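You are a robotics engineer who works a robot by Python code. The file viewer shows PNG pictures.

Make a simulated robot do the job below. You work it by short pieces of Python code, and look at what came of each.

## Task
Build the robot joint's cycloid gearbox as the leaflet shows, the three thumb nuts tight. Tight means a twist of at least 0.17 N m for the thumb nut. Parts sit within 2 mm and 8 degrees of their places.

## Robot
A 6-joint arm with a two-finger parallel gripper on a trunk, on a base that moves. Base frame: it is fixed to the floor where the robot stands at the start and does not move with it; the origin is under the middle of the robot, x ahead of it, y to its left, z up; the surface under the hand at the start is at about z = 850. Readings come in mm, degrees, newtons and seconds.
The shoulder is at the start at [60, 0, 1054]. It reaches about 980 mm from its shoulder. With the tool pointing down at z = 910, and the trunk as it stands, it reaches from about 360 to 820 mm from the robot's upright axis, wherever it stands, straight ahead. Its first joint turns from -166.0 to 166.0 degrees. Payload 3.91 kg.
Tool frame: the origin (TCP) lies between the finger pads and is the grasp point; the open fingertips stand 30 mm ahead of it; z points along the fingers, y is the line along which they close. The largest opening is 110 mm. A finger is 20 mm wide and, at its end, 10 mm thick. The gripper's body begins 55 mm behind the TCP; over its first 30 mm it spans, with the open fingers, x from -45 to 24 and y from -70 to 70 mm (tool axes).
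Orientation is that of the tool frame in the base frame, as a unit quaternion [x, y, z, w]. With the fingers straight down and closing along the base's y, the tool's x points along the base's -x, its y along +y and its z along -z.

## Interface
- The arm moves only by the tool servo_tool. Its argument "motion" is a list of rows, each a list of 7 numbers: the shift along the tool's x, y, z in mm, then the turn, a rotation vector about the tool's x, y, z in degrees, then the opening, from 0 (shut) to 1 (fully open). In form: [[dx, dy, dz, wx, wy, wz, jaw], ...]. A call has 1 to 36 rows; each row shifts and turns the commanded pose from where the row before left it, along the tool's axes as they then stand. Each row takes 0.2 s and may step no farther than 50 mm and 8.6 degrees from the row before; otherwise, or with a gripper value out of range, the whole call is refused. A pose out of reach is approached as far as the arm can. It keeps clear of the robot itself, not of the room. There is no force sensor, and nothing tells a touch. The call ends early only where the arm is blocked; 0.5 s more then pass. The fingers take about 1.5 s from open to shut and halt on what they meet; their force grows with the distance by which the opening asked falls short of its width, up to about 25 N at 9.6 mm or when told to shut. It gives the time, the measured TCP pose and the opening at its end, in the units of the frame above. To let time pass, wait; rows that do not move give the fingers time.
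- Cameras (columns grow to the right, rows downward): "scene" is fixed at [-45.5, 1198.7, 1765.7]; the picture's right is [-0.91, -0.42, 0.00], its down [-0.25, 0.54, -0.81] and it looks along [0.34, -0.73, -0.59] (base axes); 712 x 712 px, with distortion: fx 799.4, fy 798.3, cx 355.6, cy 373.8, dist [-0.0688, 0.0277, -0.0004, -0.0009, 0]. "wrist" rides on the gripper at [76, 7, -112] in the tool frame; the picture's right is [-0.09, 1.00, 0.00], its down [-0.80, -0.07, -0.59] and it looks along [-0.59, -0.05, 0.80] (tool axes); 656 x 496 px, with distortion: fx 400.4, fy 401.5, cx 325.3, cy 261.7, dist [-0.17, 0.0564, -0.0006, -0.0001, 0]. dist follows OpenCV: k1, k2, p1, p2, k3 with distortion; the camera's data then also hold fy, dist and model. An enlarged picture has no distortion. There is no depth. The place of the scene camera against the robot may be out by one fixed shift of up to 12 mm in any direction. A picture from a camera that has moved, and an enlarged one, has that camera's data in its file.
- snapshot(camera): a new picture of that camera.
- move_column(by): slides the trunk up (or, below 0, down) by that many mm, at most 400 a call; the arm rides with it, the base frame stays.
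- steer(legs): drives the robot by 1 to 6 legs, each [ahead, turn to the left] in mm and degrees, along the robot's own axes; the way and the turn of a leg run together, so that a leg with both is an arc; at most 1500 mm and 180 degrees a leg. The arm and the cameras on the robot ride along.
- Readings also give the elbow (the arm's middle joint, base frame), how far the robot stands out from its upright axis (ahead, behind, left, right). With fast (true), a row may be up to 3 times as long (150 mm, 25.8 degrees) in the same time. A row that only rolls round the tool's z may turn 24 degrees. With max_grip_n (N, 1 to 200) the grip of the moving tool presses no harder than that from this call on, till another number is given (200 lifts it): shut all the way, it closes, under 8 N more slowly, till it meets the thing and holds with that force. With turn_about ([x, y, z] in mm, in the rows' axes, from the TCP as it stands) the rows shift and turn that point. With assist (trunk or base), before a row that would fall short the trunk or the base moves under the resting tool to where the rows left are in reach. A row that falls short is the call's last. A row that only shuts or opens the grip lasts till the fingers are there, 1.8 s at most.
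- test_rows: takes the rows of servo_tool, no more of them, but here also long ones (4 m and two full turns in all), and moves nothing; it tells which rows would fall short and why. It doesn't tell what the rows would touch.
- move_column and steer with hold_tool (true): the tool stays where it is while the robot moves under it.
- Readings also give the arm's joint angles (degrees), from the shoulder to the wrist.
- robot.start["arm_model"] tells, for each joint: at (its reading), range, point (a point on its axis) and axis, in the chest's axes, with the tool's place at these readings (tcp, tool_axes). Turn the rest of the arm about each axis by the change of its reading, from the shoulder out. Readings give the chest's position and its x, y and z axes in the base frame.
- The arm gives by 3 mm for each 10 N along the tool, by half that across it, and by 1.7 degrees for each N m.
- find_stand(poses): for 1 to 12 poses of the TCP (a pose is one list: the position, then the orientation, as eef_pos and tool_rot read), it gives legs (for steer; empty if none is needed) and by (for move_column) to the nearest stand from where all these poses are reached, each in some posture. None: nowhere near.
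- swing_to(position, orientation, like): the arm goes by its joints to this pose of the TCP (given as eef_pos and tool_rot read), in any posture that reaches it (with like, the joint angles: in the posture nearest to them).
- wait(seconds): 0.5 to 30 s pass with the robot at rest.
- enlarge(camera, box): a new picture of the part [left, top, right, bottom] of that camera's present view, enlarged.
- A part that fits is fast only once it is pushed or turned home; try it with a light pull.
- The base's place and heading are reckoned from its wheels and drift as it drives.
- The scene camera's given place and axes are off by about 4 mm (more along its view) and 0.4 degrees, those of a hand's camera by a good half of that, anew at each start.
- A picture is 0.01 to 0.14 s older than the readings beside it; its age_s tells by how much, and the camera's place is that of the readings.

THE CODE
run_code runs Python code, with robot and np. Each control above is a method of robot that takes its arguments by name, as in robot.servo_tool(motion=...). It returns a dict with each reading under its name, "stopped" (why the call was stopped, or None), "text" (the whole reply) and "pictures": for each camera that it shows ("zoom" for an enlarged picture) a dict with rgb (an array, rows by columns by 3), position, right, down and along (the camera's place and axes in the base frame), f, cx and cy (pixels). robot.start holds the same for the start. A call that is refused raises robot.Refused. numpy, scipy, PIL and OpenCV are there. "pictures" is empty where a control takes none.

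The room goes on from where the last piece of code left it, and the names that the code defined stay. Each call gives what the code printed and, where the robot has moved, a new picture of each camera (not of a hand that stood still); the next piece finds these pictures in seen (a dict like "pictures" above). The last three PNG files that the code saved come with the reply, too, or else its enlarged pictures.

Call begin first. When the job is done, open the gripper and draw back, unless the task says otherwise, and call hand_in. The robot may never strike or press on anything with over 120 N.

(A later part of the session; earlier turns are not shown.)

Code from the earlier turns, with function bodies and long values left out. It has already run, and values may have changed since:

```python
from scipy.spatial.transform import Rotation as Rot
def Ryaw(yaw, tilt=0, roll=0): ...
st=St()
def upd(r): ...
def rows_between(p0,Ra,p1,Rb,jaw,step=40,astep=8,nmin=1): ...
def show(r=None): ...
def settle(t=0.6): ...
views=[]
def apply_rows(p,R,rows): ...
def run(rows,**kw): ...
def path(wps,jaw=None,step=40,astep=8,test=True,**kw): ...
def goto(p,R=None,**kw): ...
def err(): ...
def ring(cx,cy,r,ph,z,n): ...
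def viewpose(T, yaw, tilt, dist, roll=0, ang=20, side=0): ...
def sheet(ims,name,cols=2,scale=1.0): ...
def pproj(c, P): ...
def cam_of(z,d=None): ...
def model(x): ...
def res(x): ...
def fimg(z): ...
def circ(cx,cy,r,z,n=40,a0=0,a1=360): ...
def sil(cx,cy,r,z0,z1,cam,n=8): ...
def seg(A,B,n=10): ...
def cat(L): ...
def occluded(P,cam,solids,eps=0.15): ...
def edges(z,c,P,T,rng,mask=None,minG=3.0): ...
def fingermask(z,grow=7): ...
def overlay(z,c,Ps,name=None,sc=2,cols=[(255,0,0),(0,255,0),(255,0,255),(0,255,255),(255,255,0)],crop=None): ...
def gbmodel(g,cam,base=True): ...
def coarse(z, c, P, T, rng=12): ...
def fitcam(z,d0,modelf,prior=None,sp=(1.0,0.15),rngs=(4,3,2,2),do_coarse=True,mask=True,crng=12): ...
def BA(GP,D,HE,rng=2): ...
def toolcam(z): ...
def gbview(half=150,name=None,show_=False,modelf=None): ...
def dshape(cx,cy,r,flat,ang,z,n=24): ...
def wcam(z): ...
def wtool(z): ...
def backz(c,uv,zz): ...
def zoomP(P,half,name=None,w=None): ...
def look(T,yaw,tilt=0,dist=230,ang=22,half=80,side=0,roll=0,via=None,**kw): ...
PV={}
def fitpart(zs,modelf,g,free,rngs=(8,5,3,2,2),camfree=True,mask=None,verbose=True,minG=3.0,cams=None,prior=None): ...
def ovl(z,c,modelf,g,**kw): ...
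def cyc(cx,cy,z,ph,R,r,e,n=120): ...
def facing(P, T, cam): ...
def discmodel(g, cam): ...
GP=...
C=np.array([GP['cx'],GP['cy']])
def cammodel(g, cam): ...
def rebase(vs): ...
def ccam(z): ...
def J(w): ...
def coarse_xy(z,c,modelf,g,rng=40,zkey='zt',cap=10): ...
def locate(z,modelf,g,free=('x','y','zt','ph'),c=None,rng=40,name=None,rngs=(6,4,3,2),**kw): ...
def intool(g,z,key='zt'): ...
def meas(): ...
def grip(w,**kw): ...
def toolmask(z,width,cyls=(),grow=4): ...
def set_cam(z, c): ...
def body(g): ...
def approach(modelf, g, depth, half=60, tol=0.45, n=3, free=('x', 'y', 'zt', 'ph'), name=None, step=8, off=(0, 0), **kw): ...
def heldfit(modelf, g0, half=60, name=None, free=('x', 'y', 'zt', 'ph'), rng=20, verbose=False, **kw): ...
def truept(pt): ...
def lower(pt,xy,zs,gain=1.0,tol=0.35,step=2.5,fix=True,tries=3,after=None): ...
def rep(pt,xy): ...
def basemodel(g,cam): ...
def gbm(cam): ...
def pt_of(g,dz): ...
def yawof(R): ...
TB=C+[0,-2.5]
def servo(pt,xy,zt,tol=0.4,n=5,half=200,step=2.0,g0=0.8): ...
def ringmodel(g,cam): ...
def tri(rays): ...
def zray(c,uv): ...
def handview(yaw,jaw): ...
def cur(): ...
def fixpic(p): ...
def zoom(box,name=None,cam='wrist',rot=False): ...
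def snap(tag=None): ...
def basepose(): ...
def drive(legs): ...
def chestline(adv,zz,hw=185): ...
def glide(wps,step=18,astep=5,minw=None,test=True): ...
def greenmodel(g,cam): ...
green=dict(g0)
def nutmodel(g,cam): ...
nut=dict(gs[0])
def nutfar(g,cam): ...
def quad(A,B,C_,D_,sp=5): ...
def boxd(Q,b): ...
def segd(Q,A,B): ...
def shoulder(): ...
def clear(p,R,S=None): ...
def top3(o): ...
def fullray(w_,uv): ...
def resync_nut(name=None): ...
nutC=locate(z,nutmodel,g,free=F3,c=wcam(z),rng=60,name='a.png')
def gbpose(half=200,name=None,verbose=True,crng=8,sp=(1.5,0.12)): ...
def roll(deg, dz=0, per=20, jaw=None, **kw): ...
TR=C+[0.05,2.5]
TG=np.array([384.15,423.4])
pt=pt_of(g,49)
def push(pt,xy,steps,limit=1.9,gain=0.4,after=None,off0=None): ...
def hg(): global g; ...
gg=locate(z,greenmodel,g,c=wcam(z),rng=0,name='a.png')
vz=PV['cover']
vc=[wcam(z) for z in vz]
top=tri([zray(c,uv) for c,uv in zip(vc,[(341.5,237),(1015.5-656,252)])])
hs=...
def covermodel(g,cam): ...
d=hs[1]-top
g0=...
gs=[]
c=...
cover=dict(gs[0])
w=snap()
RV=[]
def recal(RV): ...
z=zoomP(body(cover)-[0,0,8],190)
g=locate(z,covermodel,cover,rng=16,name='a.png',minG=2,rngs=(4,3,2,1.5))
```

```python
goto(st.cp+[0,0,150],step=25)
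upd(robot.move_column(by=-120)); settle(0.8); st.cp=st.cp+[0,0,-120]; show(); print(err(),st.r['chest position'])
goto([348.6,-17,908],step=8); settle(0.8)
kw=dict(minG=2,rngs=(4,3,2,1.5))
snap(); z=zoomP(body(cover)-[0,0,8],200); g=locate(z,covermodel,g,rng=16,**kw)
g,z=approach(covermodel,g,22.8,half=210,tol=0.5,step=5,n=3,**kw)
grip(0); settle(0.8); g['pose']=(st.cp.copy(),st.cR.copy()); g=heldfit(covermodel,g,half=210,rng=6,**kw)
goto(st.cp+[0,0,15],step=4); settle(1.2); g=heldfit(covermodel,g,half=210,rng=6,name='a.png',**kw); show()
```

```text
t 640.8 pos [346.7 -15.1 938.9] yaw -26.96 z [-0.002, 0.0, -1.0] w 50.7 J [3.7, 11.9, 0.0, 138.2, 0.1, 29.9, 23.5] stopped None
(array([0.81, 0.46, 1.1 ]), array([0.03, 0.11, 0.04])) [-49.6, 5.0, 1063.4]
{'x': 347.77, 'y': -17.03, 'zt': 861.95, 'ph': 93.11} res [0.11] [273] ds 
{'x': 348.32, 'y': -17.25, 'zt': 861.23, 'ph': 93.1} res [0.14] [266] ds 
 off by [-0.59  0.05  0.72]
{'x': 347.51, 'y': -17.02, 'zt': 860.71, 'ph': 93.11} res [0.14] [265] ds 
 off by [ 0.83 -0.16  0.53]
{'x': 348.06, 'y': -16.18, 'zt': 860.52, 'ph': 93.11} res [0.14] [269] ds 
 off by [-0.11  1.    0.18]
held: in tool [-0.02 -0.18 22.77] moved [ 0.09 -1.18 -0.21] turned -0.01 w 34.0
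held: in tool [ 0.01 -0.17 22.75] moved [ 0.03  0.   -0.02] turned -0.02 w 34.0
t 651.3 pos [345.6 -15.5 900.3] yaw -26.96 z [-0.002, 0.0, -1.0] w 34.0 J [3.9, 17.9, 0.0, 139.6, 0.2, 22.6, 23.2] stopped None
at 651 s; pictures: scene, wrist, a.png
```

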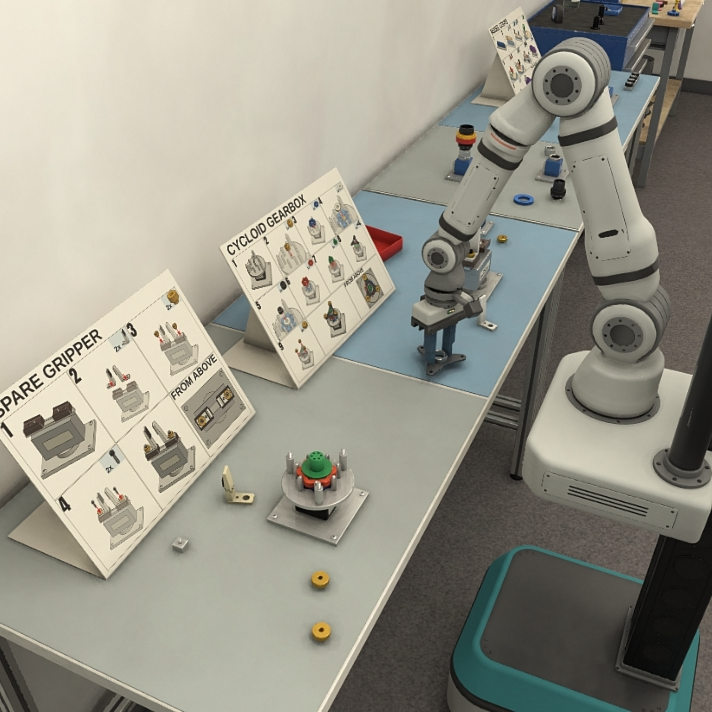

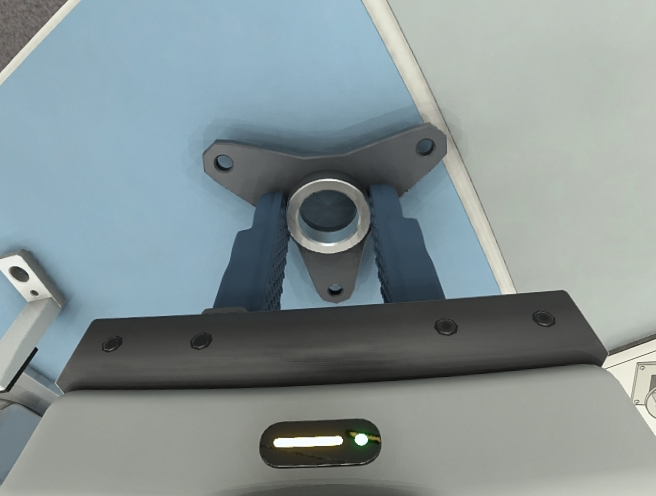

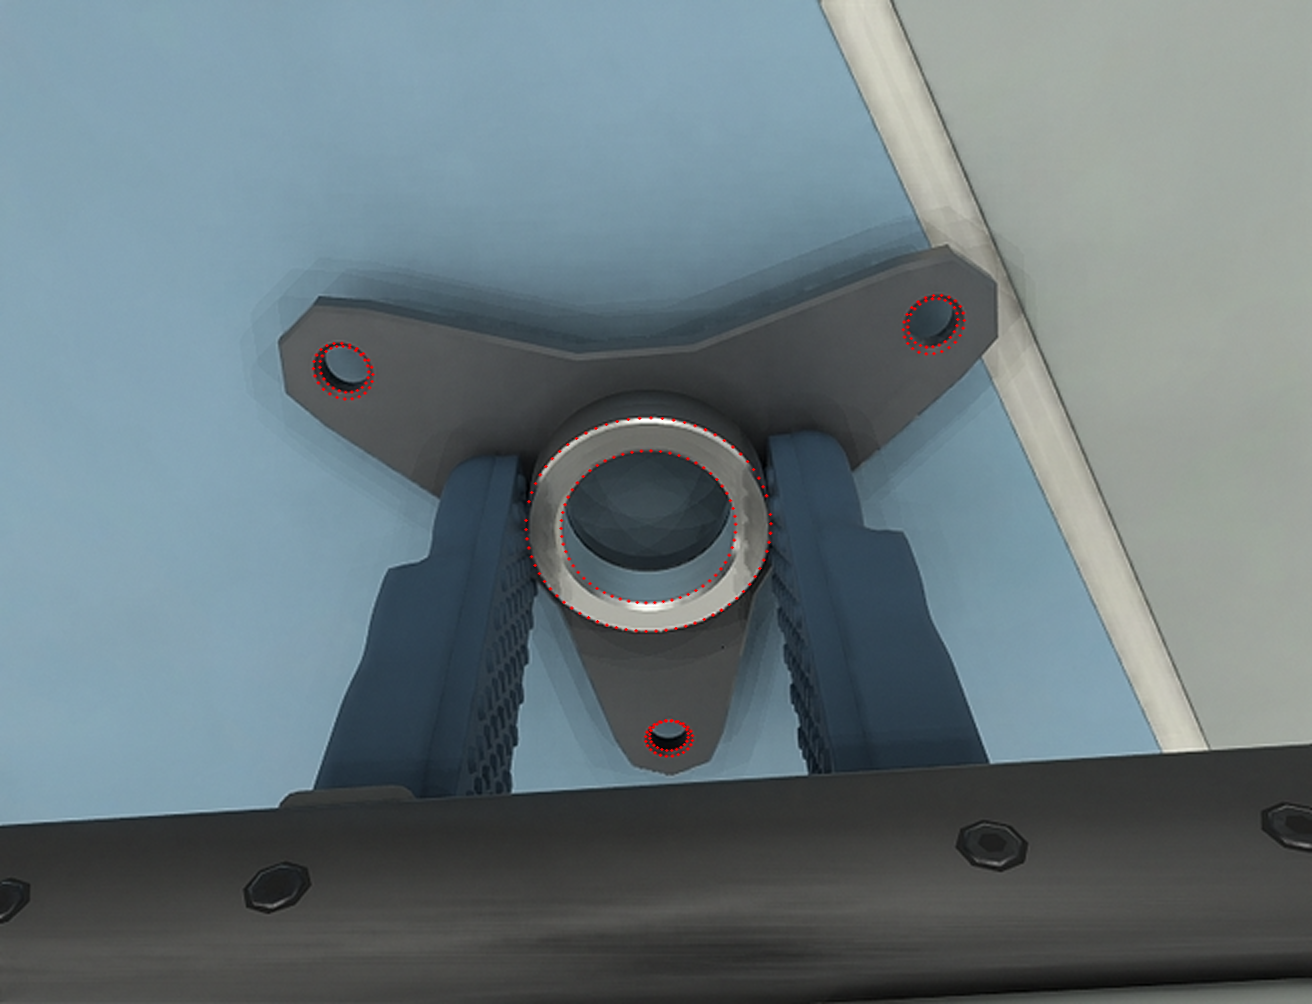

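```python
yp=yawof(st.cR)+(120.06-g['ph']); print(yp)
pt=pt_of(g,15); Rp=Ryaw(yp); tgt=np.array([C[0],C[1],0])-Rp@pt
glide([([365,60,930],Ryaw(-20)),([385,250,1020],Ryaw(-5)),([tgt[0],tgt[1],1025],Rp)],step=14,minw=30)
goto([tgt[0],tgt[1],1010],step=5); settle(0.8); g=heldfit(covermodel,g,half=210,rng=0,**kw); pt=pt_of(g,15)
st.cyls=[(pt[0],pt[1],18,22,33),(pt[0],pt[1],24,32,38.5)]
for a in (180,60,-60):
    for rr,r_ in ((18,18),(28,15),(38,12.5),(47,10.5)): st.cyls.append((pt[0]+rr*np.cos(np.radians(a)),pt[1]+rr*np.sin(np.radians(a)),r_,32,38.5))
gbpose(crng=14,name='a.png'); rep(pt,C); print('phase',g['ph']+np.degrees(Rot.from_matrix(st.tR@st.cR.T).as_rotvec()[2]))
```

```text
0.1268061184968694
held: in tool [ 0.04 -0.17 22.73] moved [ 0.03  0.01 -0.02] turned -0.00 w 34.0
pnp res 0.16 n 218 tool [ 382.37  423.81 1012.38] tool-cmd [-1.62  0.41  2.38] rot-cmd [ 0.28 -0.18 -0.25]
at [ -1.53   0.6  974.65] tool-cmd [-1.62  0.41  2.38] [-48.4, 29.6, 0.0, 94.3, 0.1, 55.8, 48.9]
phase 119.81082538320412
at 662 s; pictures: scene, wrist, a.png
```

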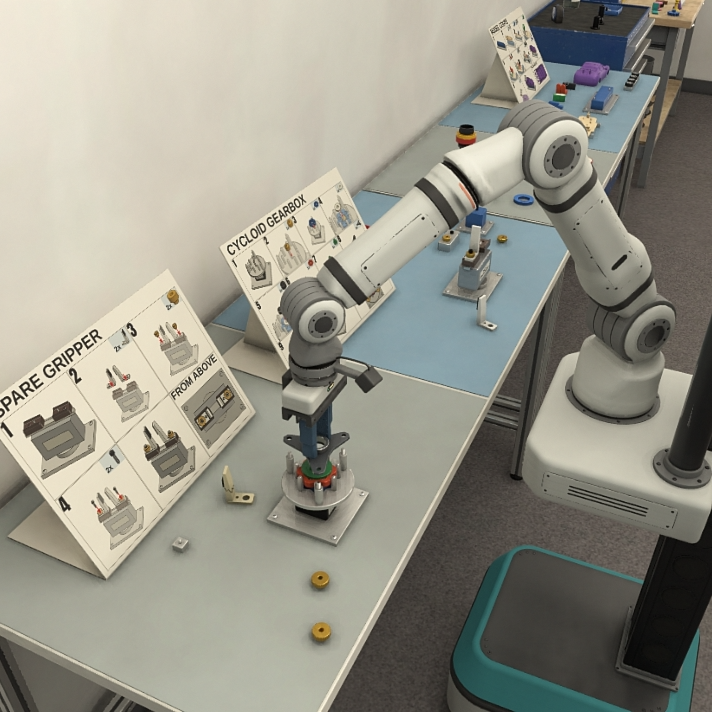

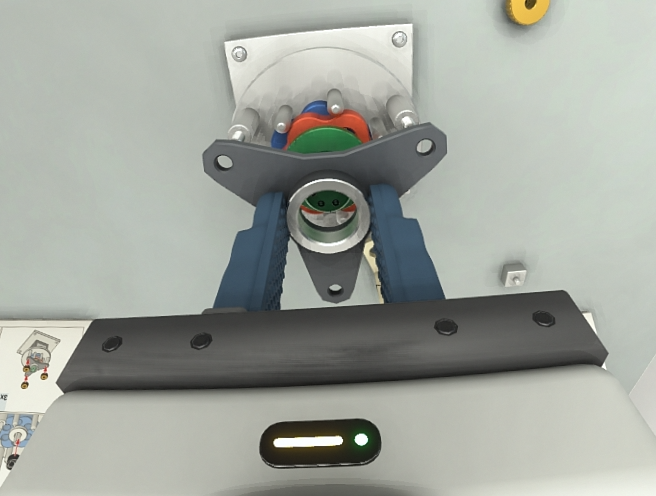

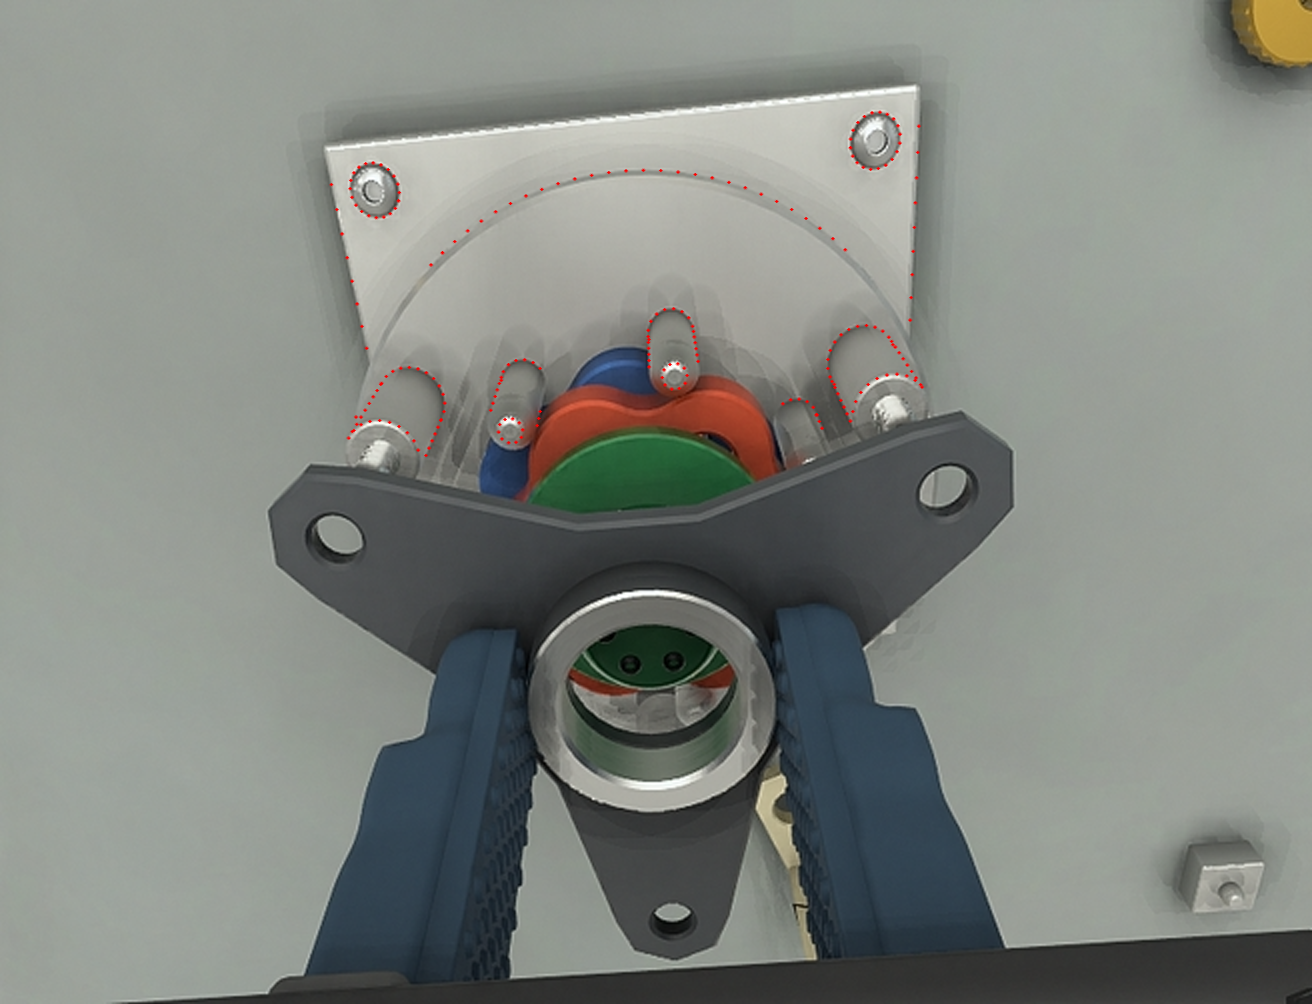

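```python
dR=Rot.from_rotvec(np.radians([0.2,-0.13,-0.22])).as_matrix(); Rd=st.cR.copy(); st.cR=dR@st.cR; g['pose']=(g['pose'][0],g['pose'][1])
def hc():
    global g
    g=heldfit(covermodel,g,half=210,rng=0,name='b.png',**kw)
goto(st.cp+[1.5,-0.5,-4],Rd,step=2); settle(0.6); gbpose(); rep(pt,C)
ok=servo(pt,C+[0.2,0.15],963.5,tol=0.5,n=4); hc(); print('phase',g['ph']+np.degrees(Rot.from_matrix(st.tR@st.cR.T).as_rotvec()[2]))
o0=(st.tp-st.cp)[2]
ok=push(pt,C,(2.5,2.5,2.5,2),off0=o0); hc(); gbpose(name='a.png'); print('phase',g['ph']+np.degrees(Rot.from_matrix(st.tR@st.cR.T).as_rotvec()[2]))
```

```text
pnp res 0.15 n 219 tool [ 386.45  423.63 1006.84] tool-cmd [0.96 0.73 0.84] rot-cmd [0.03 0.27 0.23]
at [  2.25   0.26 969.11] tool-cmd [0.96 0.73 0.84] [-48.0, 30.5, 0.0, 93.7, 0.3, 55.9, 47.9]
at [  0.66  -0.54 964.74] tool-cmd [1.22 0.17 2.08] [-48.1, 30.7, 0.0, 94.3, 0.3, 55.2, 47.9]
at [  0.79  -0.45 963.18] tool-cmd [ 1.71 -0.05  1.39] [-48.1, 30.8, 0.0, 94.3, 0.3, 55.1, 47.9]
at [  0.13  -0.83 963.1 ] tool-cmd [ 1.5  -0.67  1.08] [-48.1, 30.7, 0.0, 94.5, 0.3, 55.0, 48.0]
at [  1.16  -0.28 963.6 ] tool-cmd [ 2.59 -0.56  1.3 ] [-48.0, 30.8, 0.0, 94.2, 0.3, 55.1, 47.9]
held: in tool [-0.01 -0.17 22.74] moved [-0.05 -0.    0.01] turned 0.02 w 34.0
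phase 120.3133381515624
at [ -0.76  -0.01 961.57] tool-cmd [ 0.88 -0.5   1.77] [-48.2, 30.8, 0.0, 94.6, 0.3, 54.8, 48.1]
at [ -0.4    0.25 959.35] tool-cmd [ 0.93 -0.26  2.05] [-48.2, 31.0, 0.0, 94.7, 0.3, 54.5, 48.1]
at [ -0.36   0.23 956.78] tool-cmd [ 0.82 -0.17  1.98] [-48.2, 31.2, 0.0, 94.8, 0.3, 54.2, 48.1]
at [ -0.23   0.32 955.12] tool-cmd [ 0.81 -0.    2.32] [-48.2, 31.3, 0.0, 94.8, 0.3, 54.0, 48.1]
held: in tool [ 0.02 -0.18 22.74] moved [ 0.03 -0.02  0.  ] turned -0.02 w 34.0
pnp res 0.15 n 170 tool [383.99 423.67 992.85] tool-cmd [ 0.82 -0.    2.32] rot-cmd [0.06 0.3  0.24]
phase 120.29412424498027
at 674 s; pictures: scene, wrist, b.png, a.png
```

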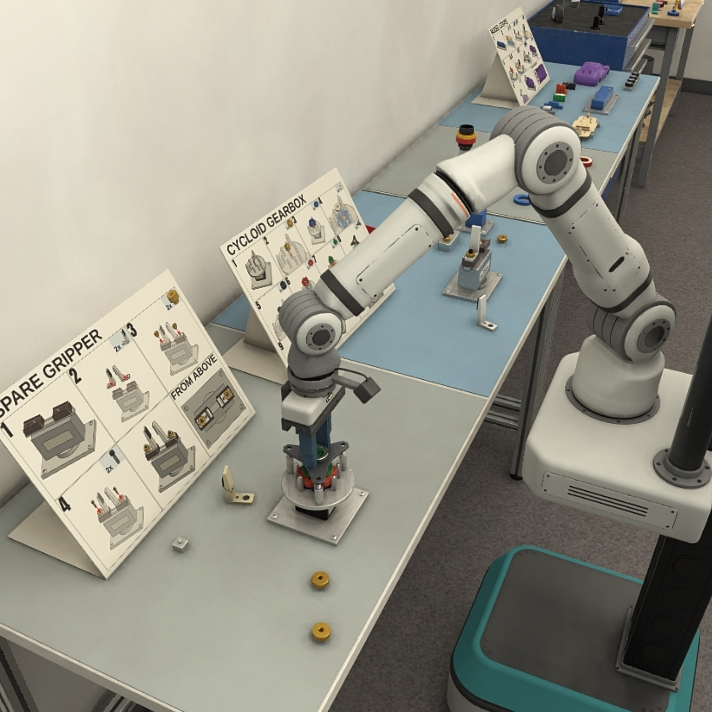

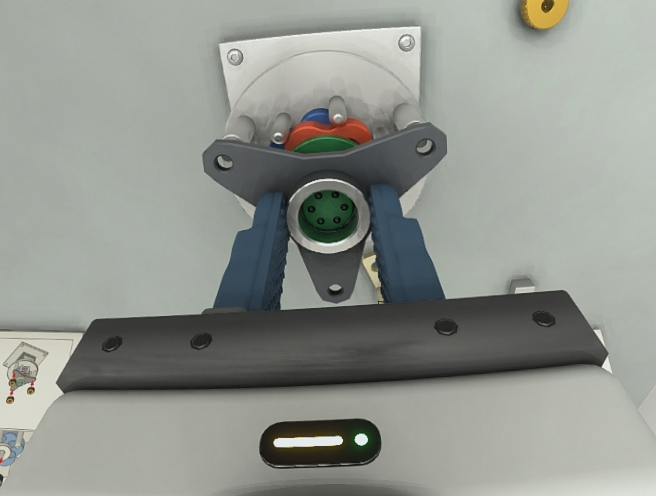

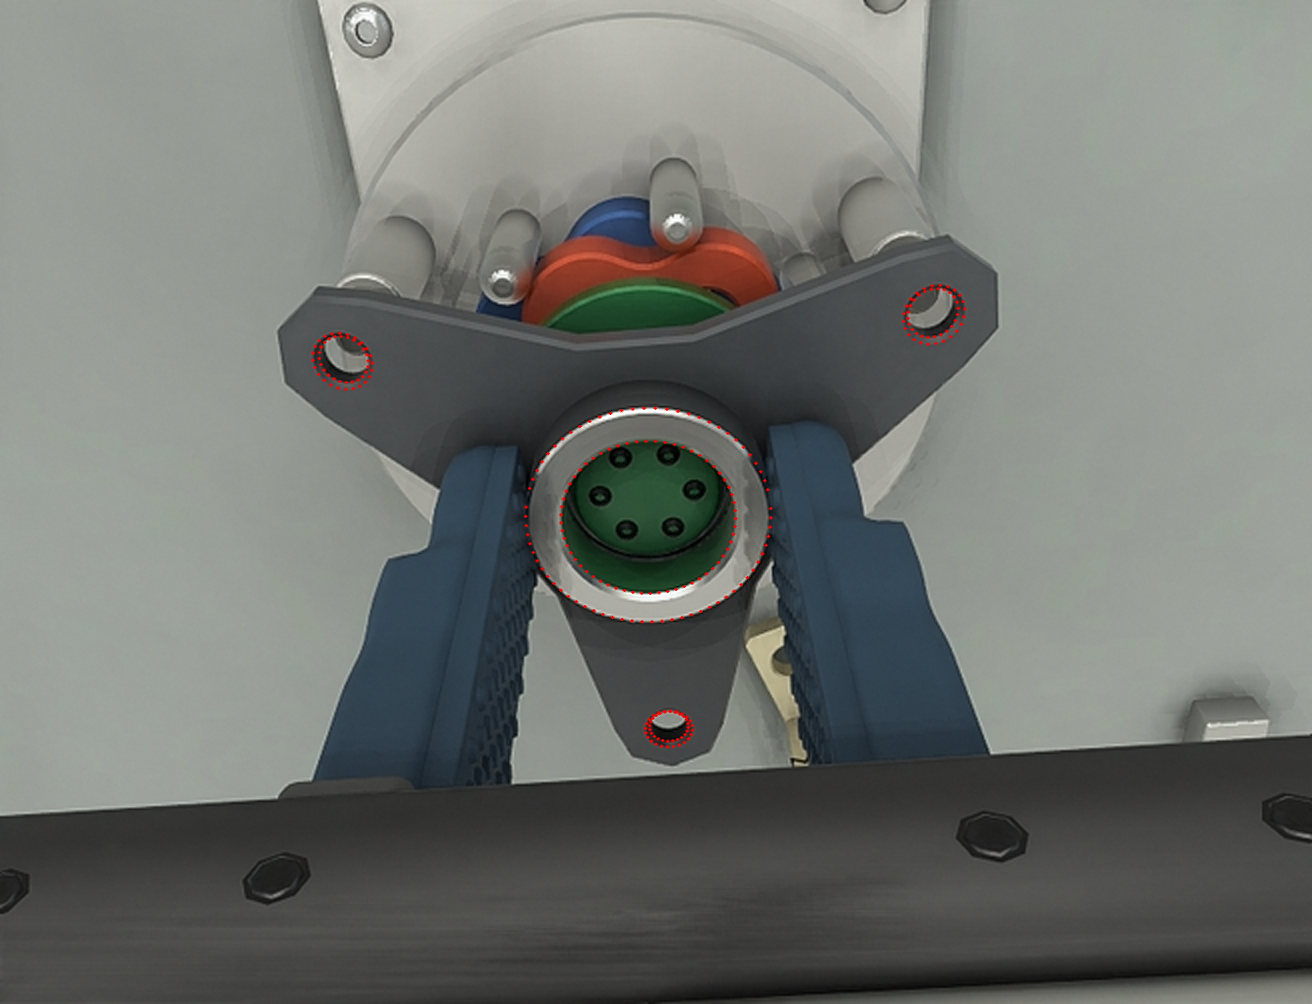

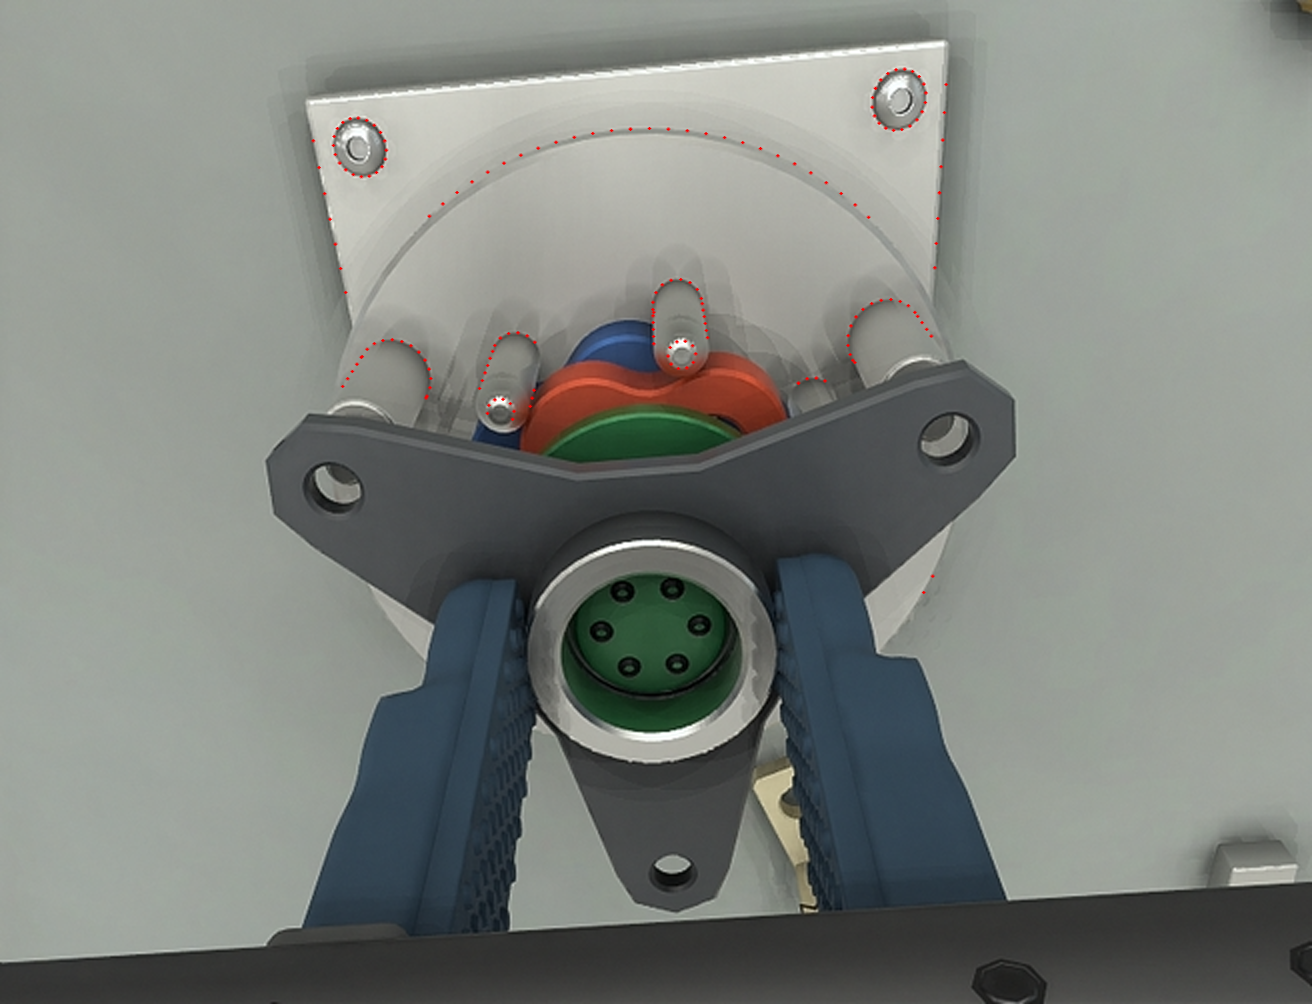

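```python
goto(st.cp,Rot.from_euler('z',-0.2,degrees=True).as_matrix()@st.cR); 
ok=push(pt,C,(2,2,2,2.5,2.5,2,1.5),off0=1.9,limit=1.7); hc(); print('phase',g['ph']+np.degrees(Rot.from_matrix(st.tR@st.cR.T).as_rotvec()[2]))
```

```text
at [  0.1    0.39 953.25] tool-cmd [1.03 0.21 2.45] [-48.2, 31.5, 0.0, 94.9, 0.3, 53.8, 48.0]
at [  0.77  -0.26 951.19] tool-cmd [ 1.75 -0.29  2.39] [-48.1, 31.6, 0.0, 95.0, 0.3, 53.5, 47.9]
at [ -0.37   0.3  949.41] tool-cmd [0.92 0.17 2.61] [-48.2, 31.8, 0.0, 95.1, 0.3, 53.3, 48.1]
at [  0.29  -0.16 946.35] tool-cmd [ 1.45 -0.17  2.05] [-48.1, 32.0, 0.0, 95.3, 0.3, 52.9, 48.0]
at [  0.33   0.09 944.33] tool-cmd [1.6  0.01 2.53] [-48.1, 32.1, 0.0, 95.3, 0.3, 52.7, 48.0]
at [  0.33   0.22 941.56] tool-cmd [1.72 0.19 1.76] [-48.1, 32.4, 0.0, 95.4, 0.3, 52.4, 48.0]
at [  0.23   0.13 941.15] tool-cmd [1.72 0.17 2.85] [-48.2, 32.4, 0.0, 95.5, 0.3, 52.3, 48.0]
held: in tool [ 0.03 -0.13 22.66] moved [ 0.01  0.05 -0.08] turned -0.01 w 34.0
phase 120.29287405931706
at 684 s; pictures: scene, wrist, b.png
```

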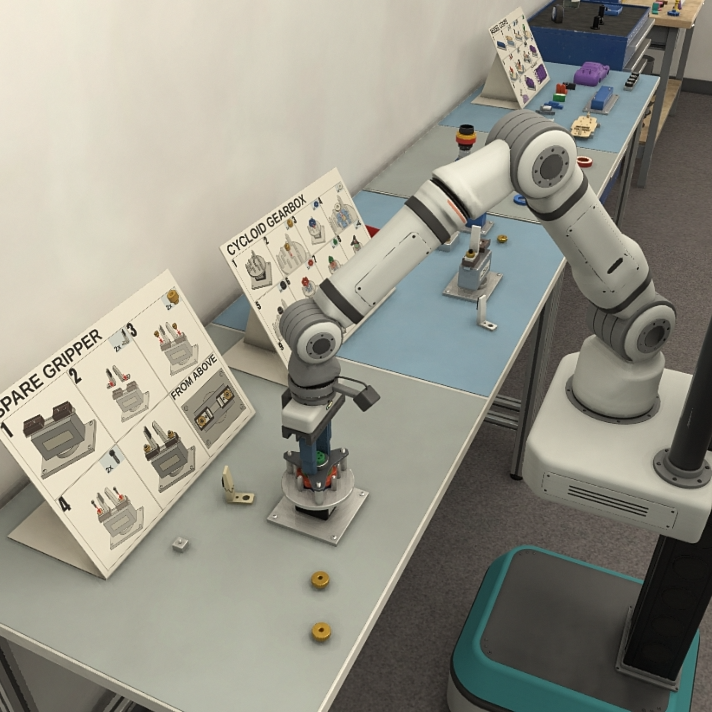

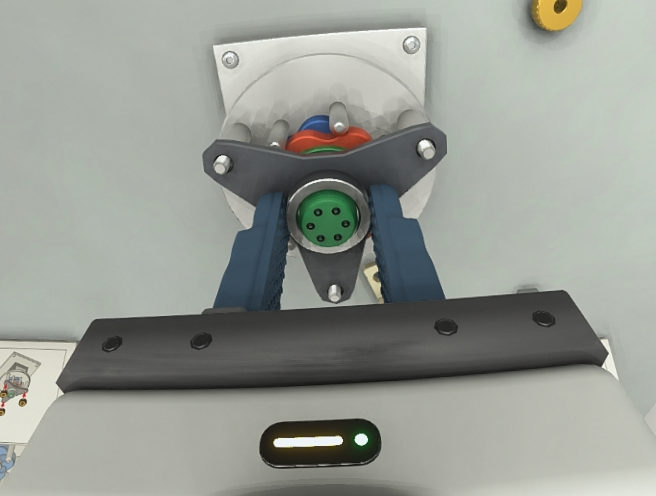

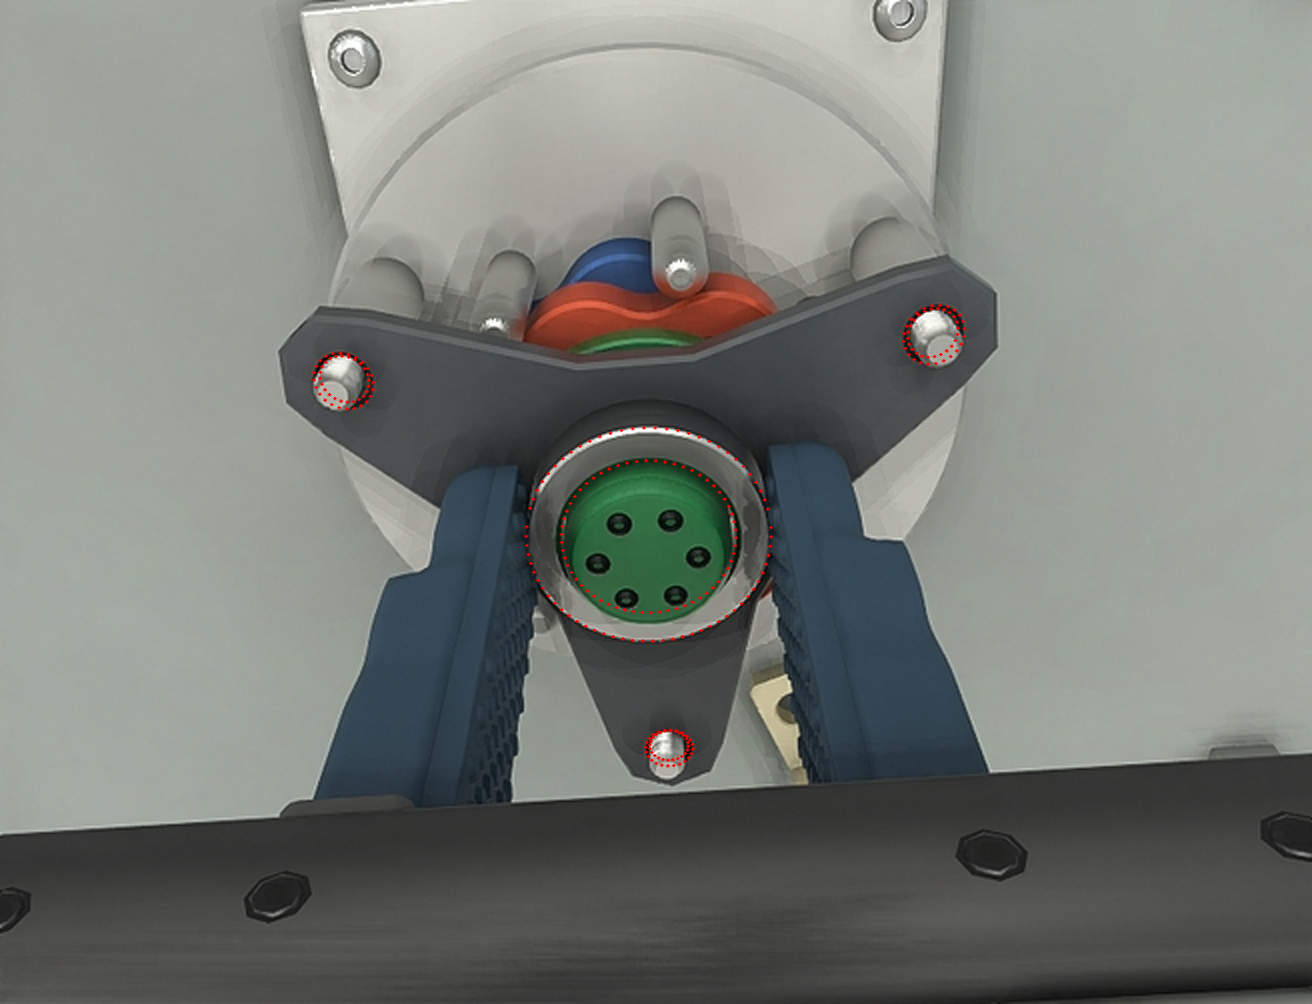

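```python
print(st.cp, yawof(st.cR), st.jaw, st.cyls, st.stack)
print(cover); print(nut); print(nutC); print(GP)
print({k:v for k,v in st.r.items() if k not in('pictures','text')})
```

```text
[382.69 423.31 976.03] -0.0731938815031274 0.0 [(np.float64(0.0370737830874318), np.float64(-0.1662916393272021), 18, 22, 33), (np.float64(0.0370737830874318), np.float64(-0.1662916393272021), 24, 32, 38.5), (np.float64(-17.962926216912567), np.float64(-0.1662916393271999), 18, 32, 38.5), (np.float64(-27.962926216912567), np.float64(-0.16629163932719865), 15, 32, 38.5), (np.float64(-37.96292621691257), np.float64(-0.16629163932719743), 12.5, 32, 38.5), (np.float64(-46.96292621691257), np.float64(-0.16629163932719634), 10.5, 32, 38.5), (np.float64(9.037073783087434), np.float64(15.422165628792692), 18, 32, 38.5), (np.float64(14.037073783087436), np.float64(24.08241966663708), 15, 32, 38.5), (np.float64(19.037073783087436), np.float64(32.74267370448146), 12.5, 32, 38.5), (np.float64(23.537073783087436), np.float64(40.53690233854141), 10.5, 32, 38.5), (np.float64(9.037073783087434), np.float64(-15.754748907447096), 18, 32, 38.5), (np.float64(14.037073783087436), np.float64(-24.415002945291484), 15, 32, 38.5), (np.float64(19.037073783087436), np.float64(-33.07525698313587), 12.5, 32, 38.5), (np.float64(23.537073783087436), np.float64(-40.86948561719582), 10.5, 32, 38.5)] [(np.float64(383.98064984299134), np.float64(420.72777517361635), 30, 910, 921), (np.float64(384.03064984299135), np.float64(425.72777517361635), 30, 924, 935), (np.float64(383.98064984299134), np.float64(423.22777517361635), 23.5, 934, 940), (np.float64(383.98064984299134), np.float64(423.22777517361635), 12, 934, 962)]
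{'x': 348.6, 'y': -17, 'zt': 863.5, 'ph': 93.15, 'hb': 9.87, 'ro': 17.47, 'ri': 12.48, 'ci': 0.8, 'rh': 3.3770142685161253, 'c2': 0.7129857621728447}
{'x': 272.5, 'y': 631.9, 'zt': 862.1, 'ph': 0, 'r': 11.77, 'rh': 3.38, 'c2': 0.49652353629007495}
{'x': 314.55970889038355, 'y': 552.9204248841675, 'zt': 863.1619437050698, 'ph': 0, 'r': 11.77, 'rh': 3.38, 'c2': 0.49652353629007495}
{'cx': np.float64(383.98064984299134), 'cy': np.float64(423.22777517361635), 'ph': np.float64(0.06285590369132929), 'Rp': 32.0, 'ztip': np.float64(937.8004096301845), 'Rs': 47.0, 'zst': np.float64(952.1061001320045), 'rp': np.float64(3.9860254446051258), 'zpl': np.float64(910.6054560808545), 'rtip': np.float64(1.9696330332261671), 'rpost': np.float64(5.986985808763532), 'zpost': np.float64(940.9925988033473), 'rsttip': np.float64(1.9502936395869093), 'Rpl': np.float64(56.024768496010495), 'rs': 3, 'zrim': np.float64(908.7245506542009), 'zbot': 903}
{'stopped': None, 'time': 683.8, 'eef_pos': [382.8, 423.5, 979.1], 'tool_rot': [-0.001, 1.0, 0.0, -0.002], 'width': 34.0, 'joint angles': [-48.2, 32.4, 0.0, 95.5, 0.3, 52.3, 48.0], 'elbow': [172.8, 191.7, 1382.6], 'trunk travel left (down, up)': [-487.0, 123.0], 'robot x, y, heading': [-51.5, 5.8, 0.4], 'stands out': [493.0, 260.0, 477.0, 263.0], 'chest position': [-49.8, 4.9, 1063.4], 'chest axes': [[1.0, 0.0049, 0.0001], [-0.0049, 1.0, 0.0001], [-0.0001, -0.0001, 1.0]]}
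at 684 s; pictures: none, as the robot has not moved
```

```python
goto(st.cp+[0,0,1.0],step=1); settle(0.5)
grip(46); settle(0.5); show()
goto(st.cp+[0,0,10],step=3); goto(st.cp+[0,0,25],step=8); settle(0.7); show()
st.cyls=[]
old_stack=list(st.stack)
cov=[(C[0],C[1],24,940.5,946.2),(C[0],C[1],17.6,946,956.2)]
for a in (0,120,240):
    ca,sa=np.cos(np.radians(a)),np.sin(np.radians(a))
    for rr,wd in ((18,18),(28,15),(38,12.5),(47,10.5)):
        cov.append((C[0]+rr*ca,C[1]+rr*sa,wd,941.2,946.2))
st.stack=old_stack+cov
z,c=gbpose(name='gb.png')
g=dict(cover); g.update(x=C[0],y=C[1],zt=956,ph=0.06)
g=locate(z,covermodel,g,c=c,rng=0,name='cov.png',minG=2,rngs=(4,3,2,1.5)); print(g)
z2=zoomP([C[0],C[1],945],170,'z.png')
```

```text
t 686.0 pos [382.9 423.9 978.9] yaw 0.12 z [-0.002, -0.008, -1.0] w 46.3 J [-48.3, 32.5, 0.0, 95.3, -0.3, 52.6, 48.5] stopped None
t 689.1 pos [ 380.7  426.7 1012.6] yaw 0.12 z [-0.002, -0.008, -1.0] w 46.3 J [-48.4, 30.0, 0.0, 93.5, -0.2, 56.9, 48.6] stopped None
pnp res 0.15 n 211 tool [ 383.56  424.63 1013.23] tool-cmd [0.88 1.31 1.21] rot-cmd [-0.42  0.08  0.45]
{'x': 384.31, 'y': 423.51, 'zt': 956.33, 'ph': 0.28} res [0.26] [259] ds 
{'x': 384.3053570888402, 'y': 423.50762053281136, 'zt': 956.3303774554722, 'ph': 0.281858308463568, 'hb': 9.87, 'ro': 17.47, 'ri': 12.48, 'ci': 0.8, 'rh': 3.3770142685161253, 'c2': 0.7129857621728447}
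at 689 s; pictures: scene, wrist, gb.png, cov.png, z.png
```

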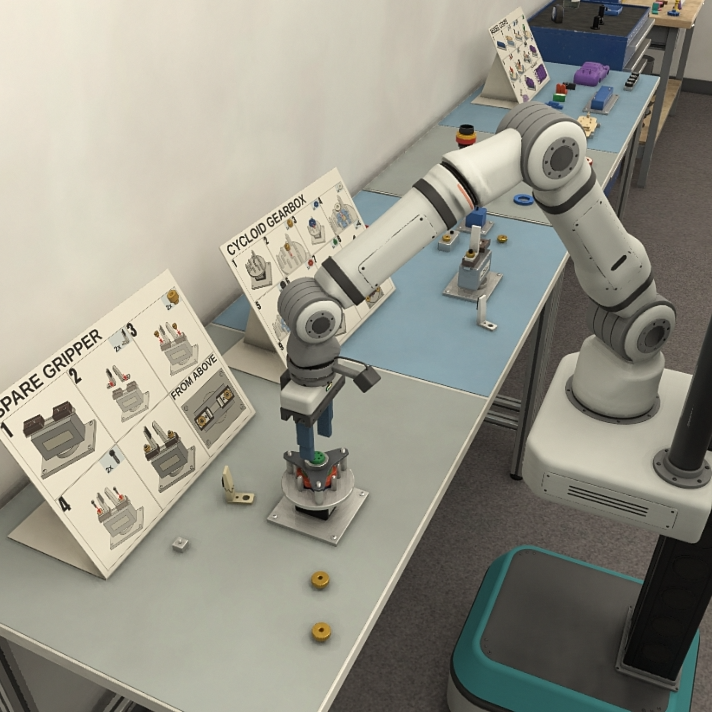

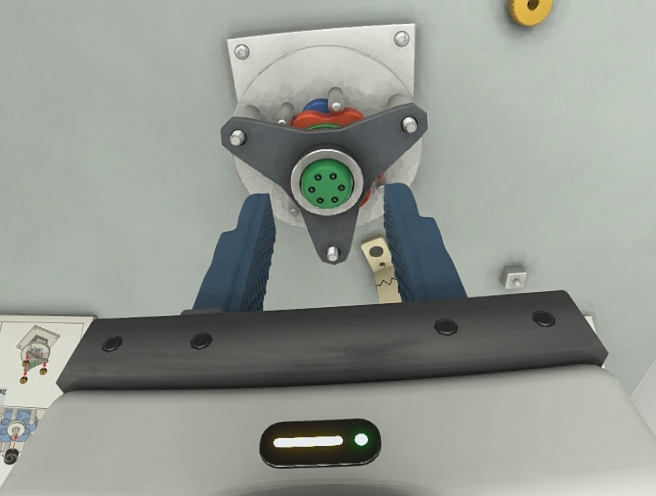

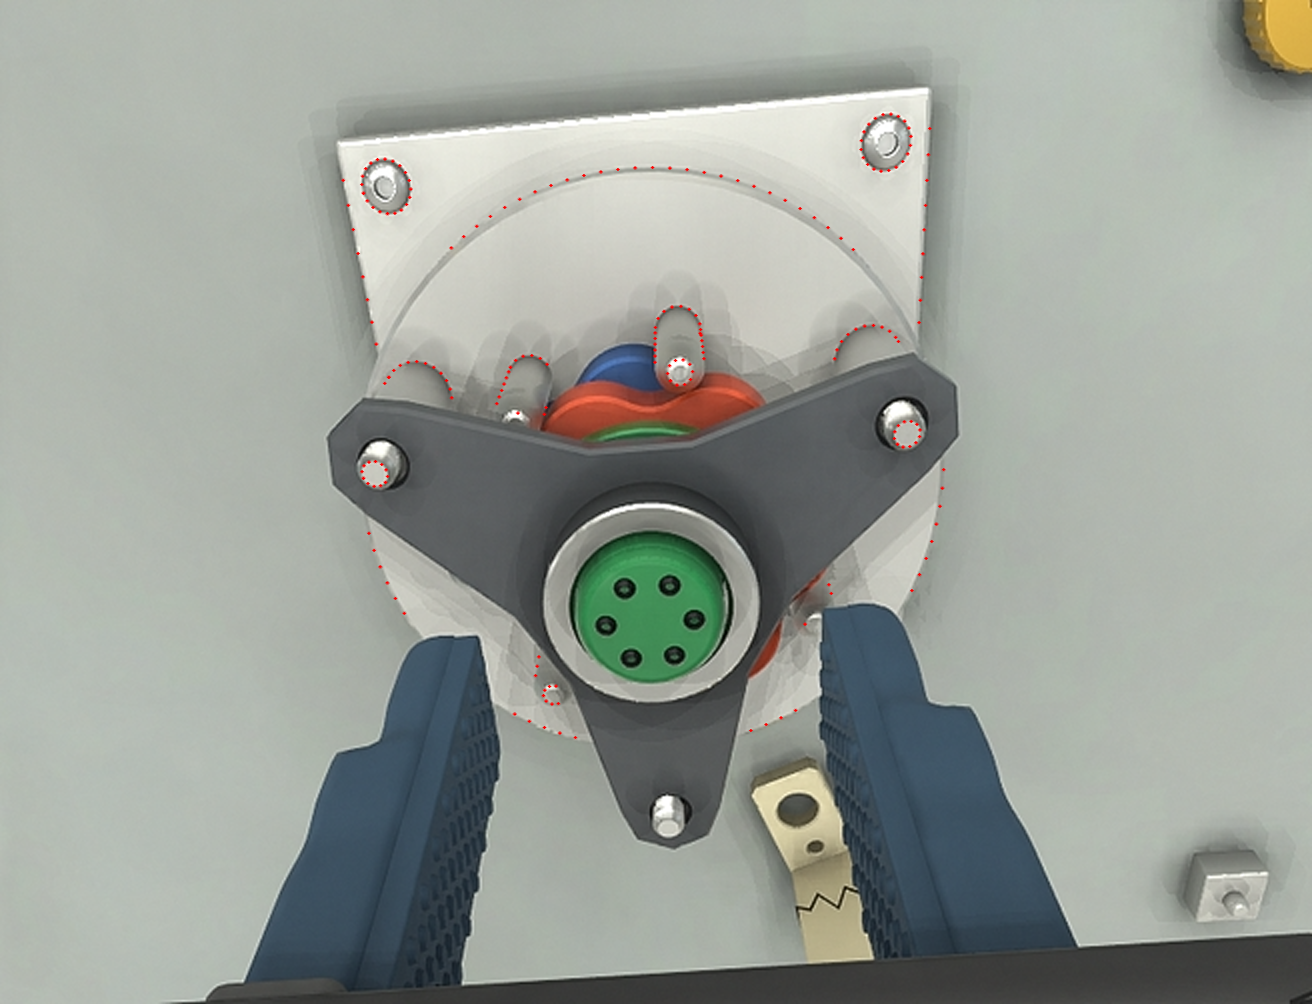

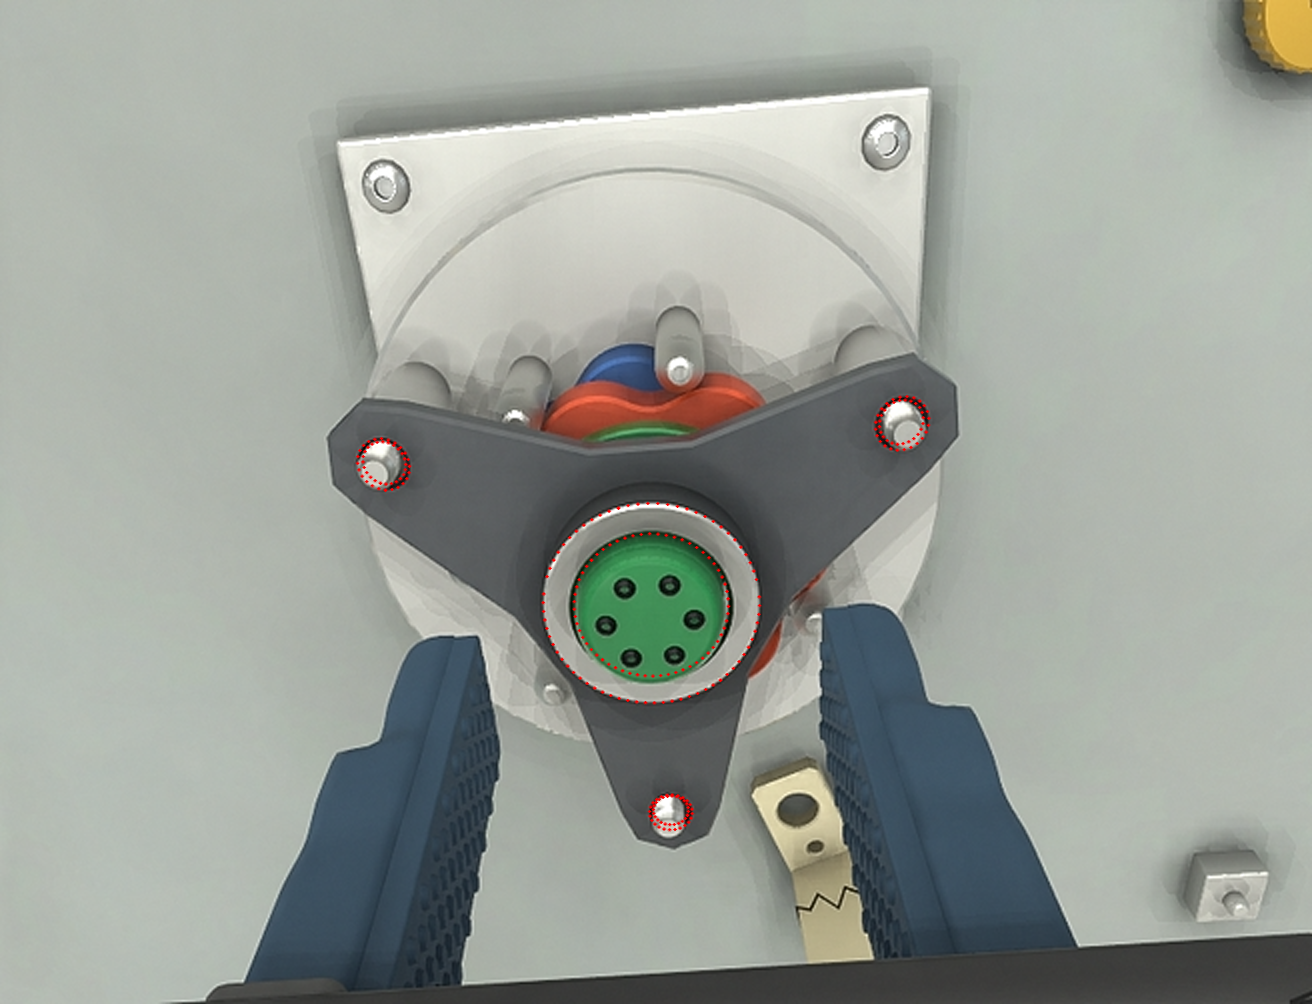

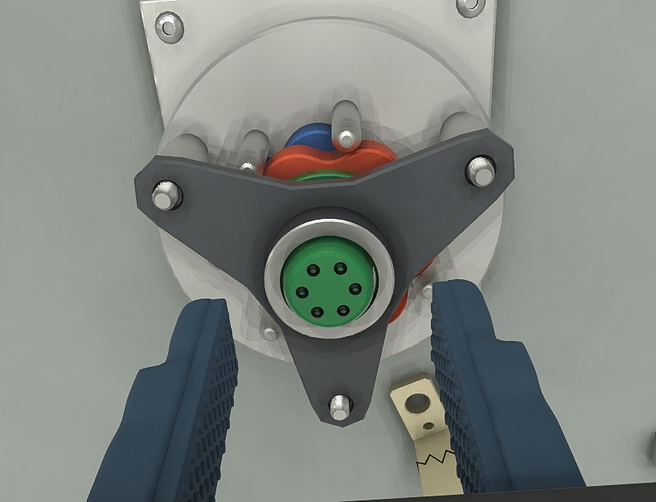

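```python
cover_seated=dict(g)
RV=[views[-1]]; recal(RV)
STUD=[np.array([C[0]+47*np.cos(np.radians(a+0.06)),C[1]+47*np.sin(np.radians(a+0.06))]) for a in (0,120,240)]
print(STUD)
R_=Ryaw(0)
glide([([380,430,1025],R_),([325,540,1015],R_),([314.5,553,930],R_)],step=25)
grip(40); settle(0.6); show()
snap(); g=dict(nutC); g['zt']=862.1
z=zoomP(body(g),70); g=locate(z,nutmodel,g,free=('x','y'),name='n.png'); print(g)
zs=zoom([400,170,560,330],'s.png',cam='scene')
```

```text
read [ 0.03 -0.02 -0.01] [ 0.45 -0.52  0.  ] cmd [-0.42  0.08  0.45] [0.88 1.31 1.21]
[array([430.98, 423.28]), array([360.44, 463.91]), array([360.52, 382.5 ])]
t 693.3 pos [314.3 552.9 929.4] yaw -0.34 z [0.002, 0.006, -1.0] w 40.3 J [-60.7, 44.1, 0.0, 82.3, 0.0, 53.3, 61.3] stopped None
{'x': 312.68, 'y': 555.67} res [0.2] [125] ds 
{'x': 312.6845553407755, 'y': 555.6693376544522, 'zt': 862.1, 'ph': 0, 'r': 11.77, 'rh': 3.38, 'c2': 0.49652353629007495}
at 693 s; pictures: scene, wrist, n.png, s.png
```

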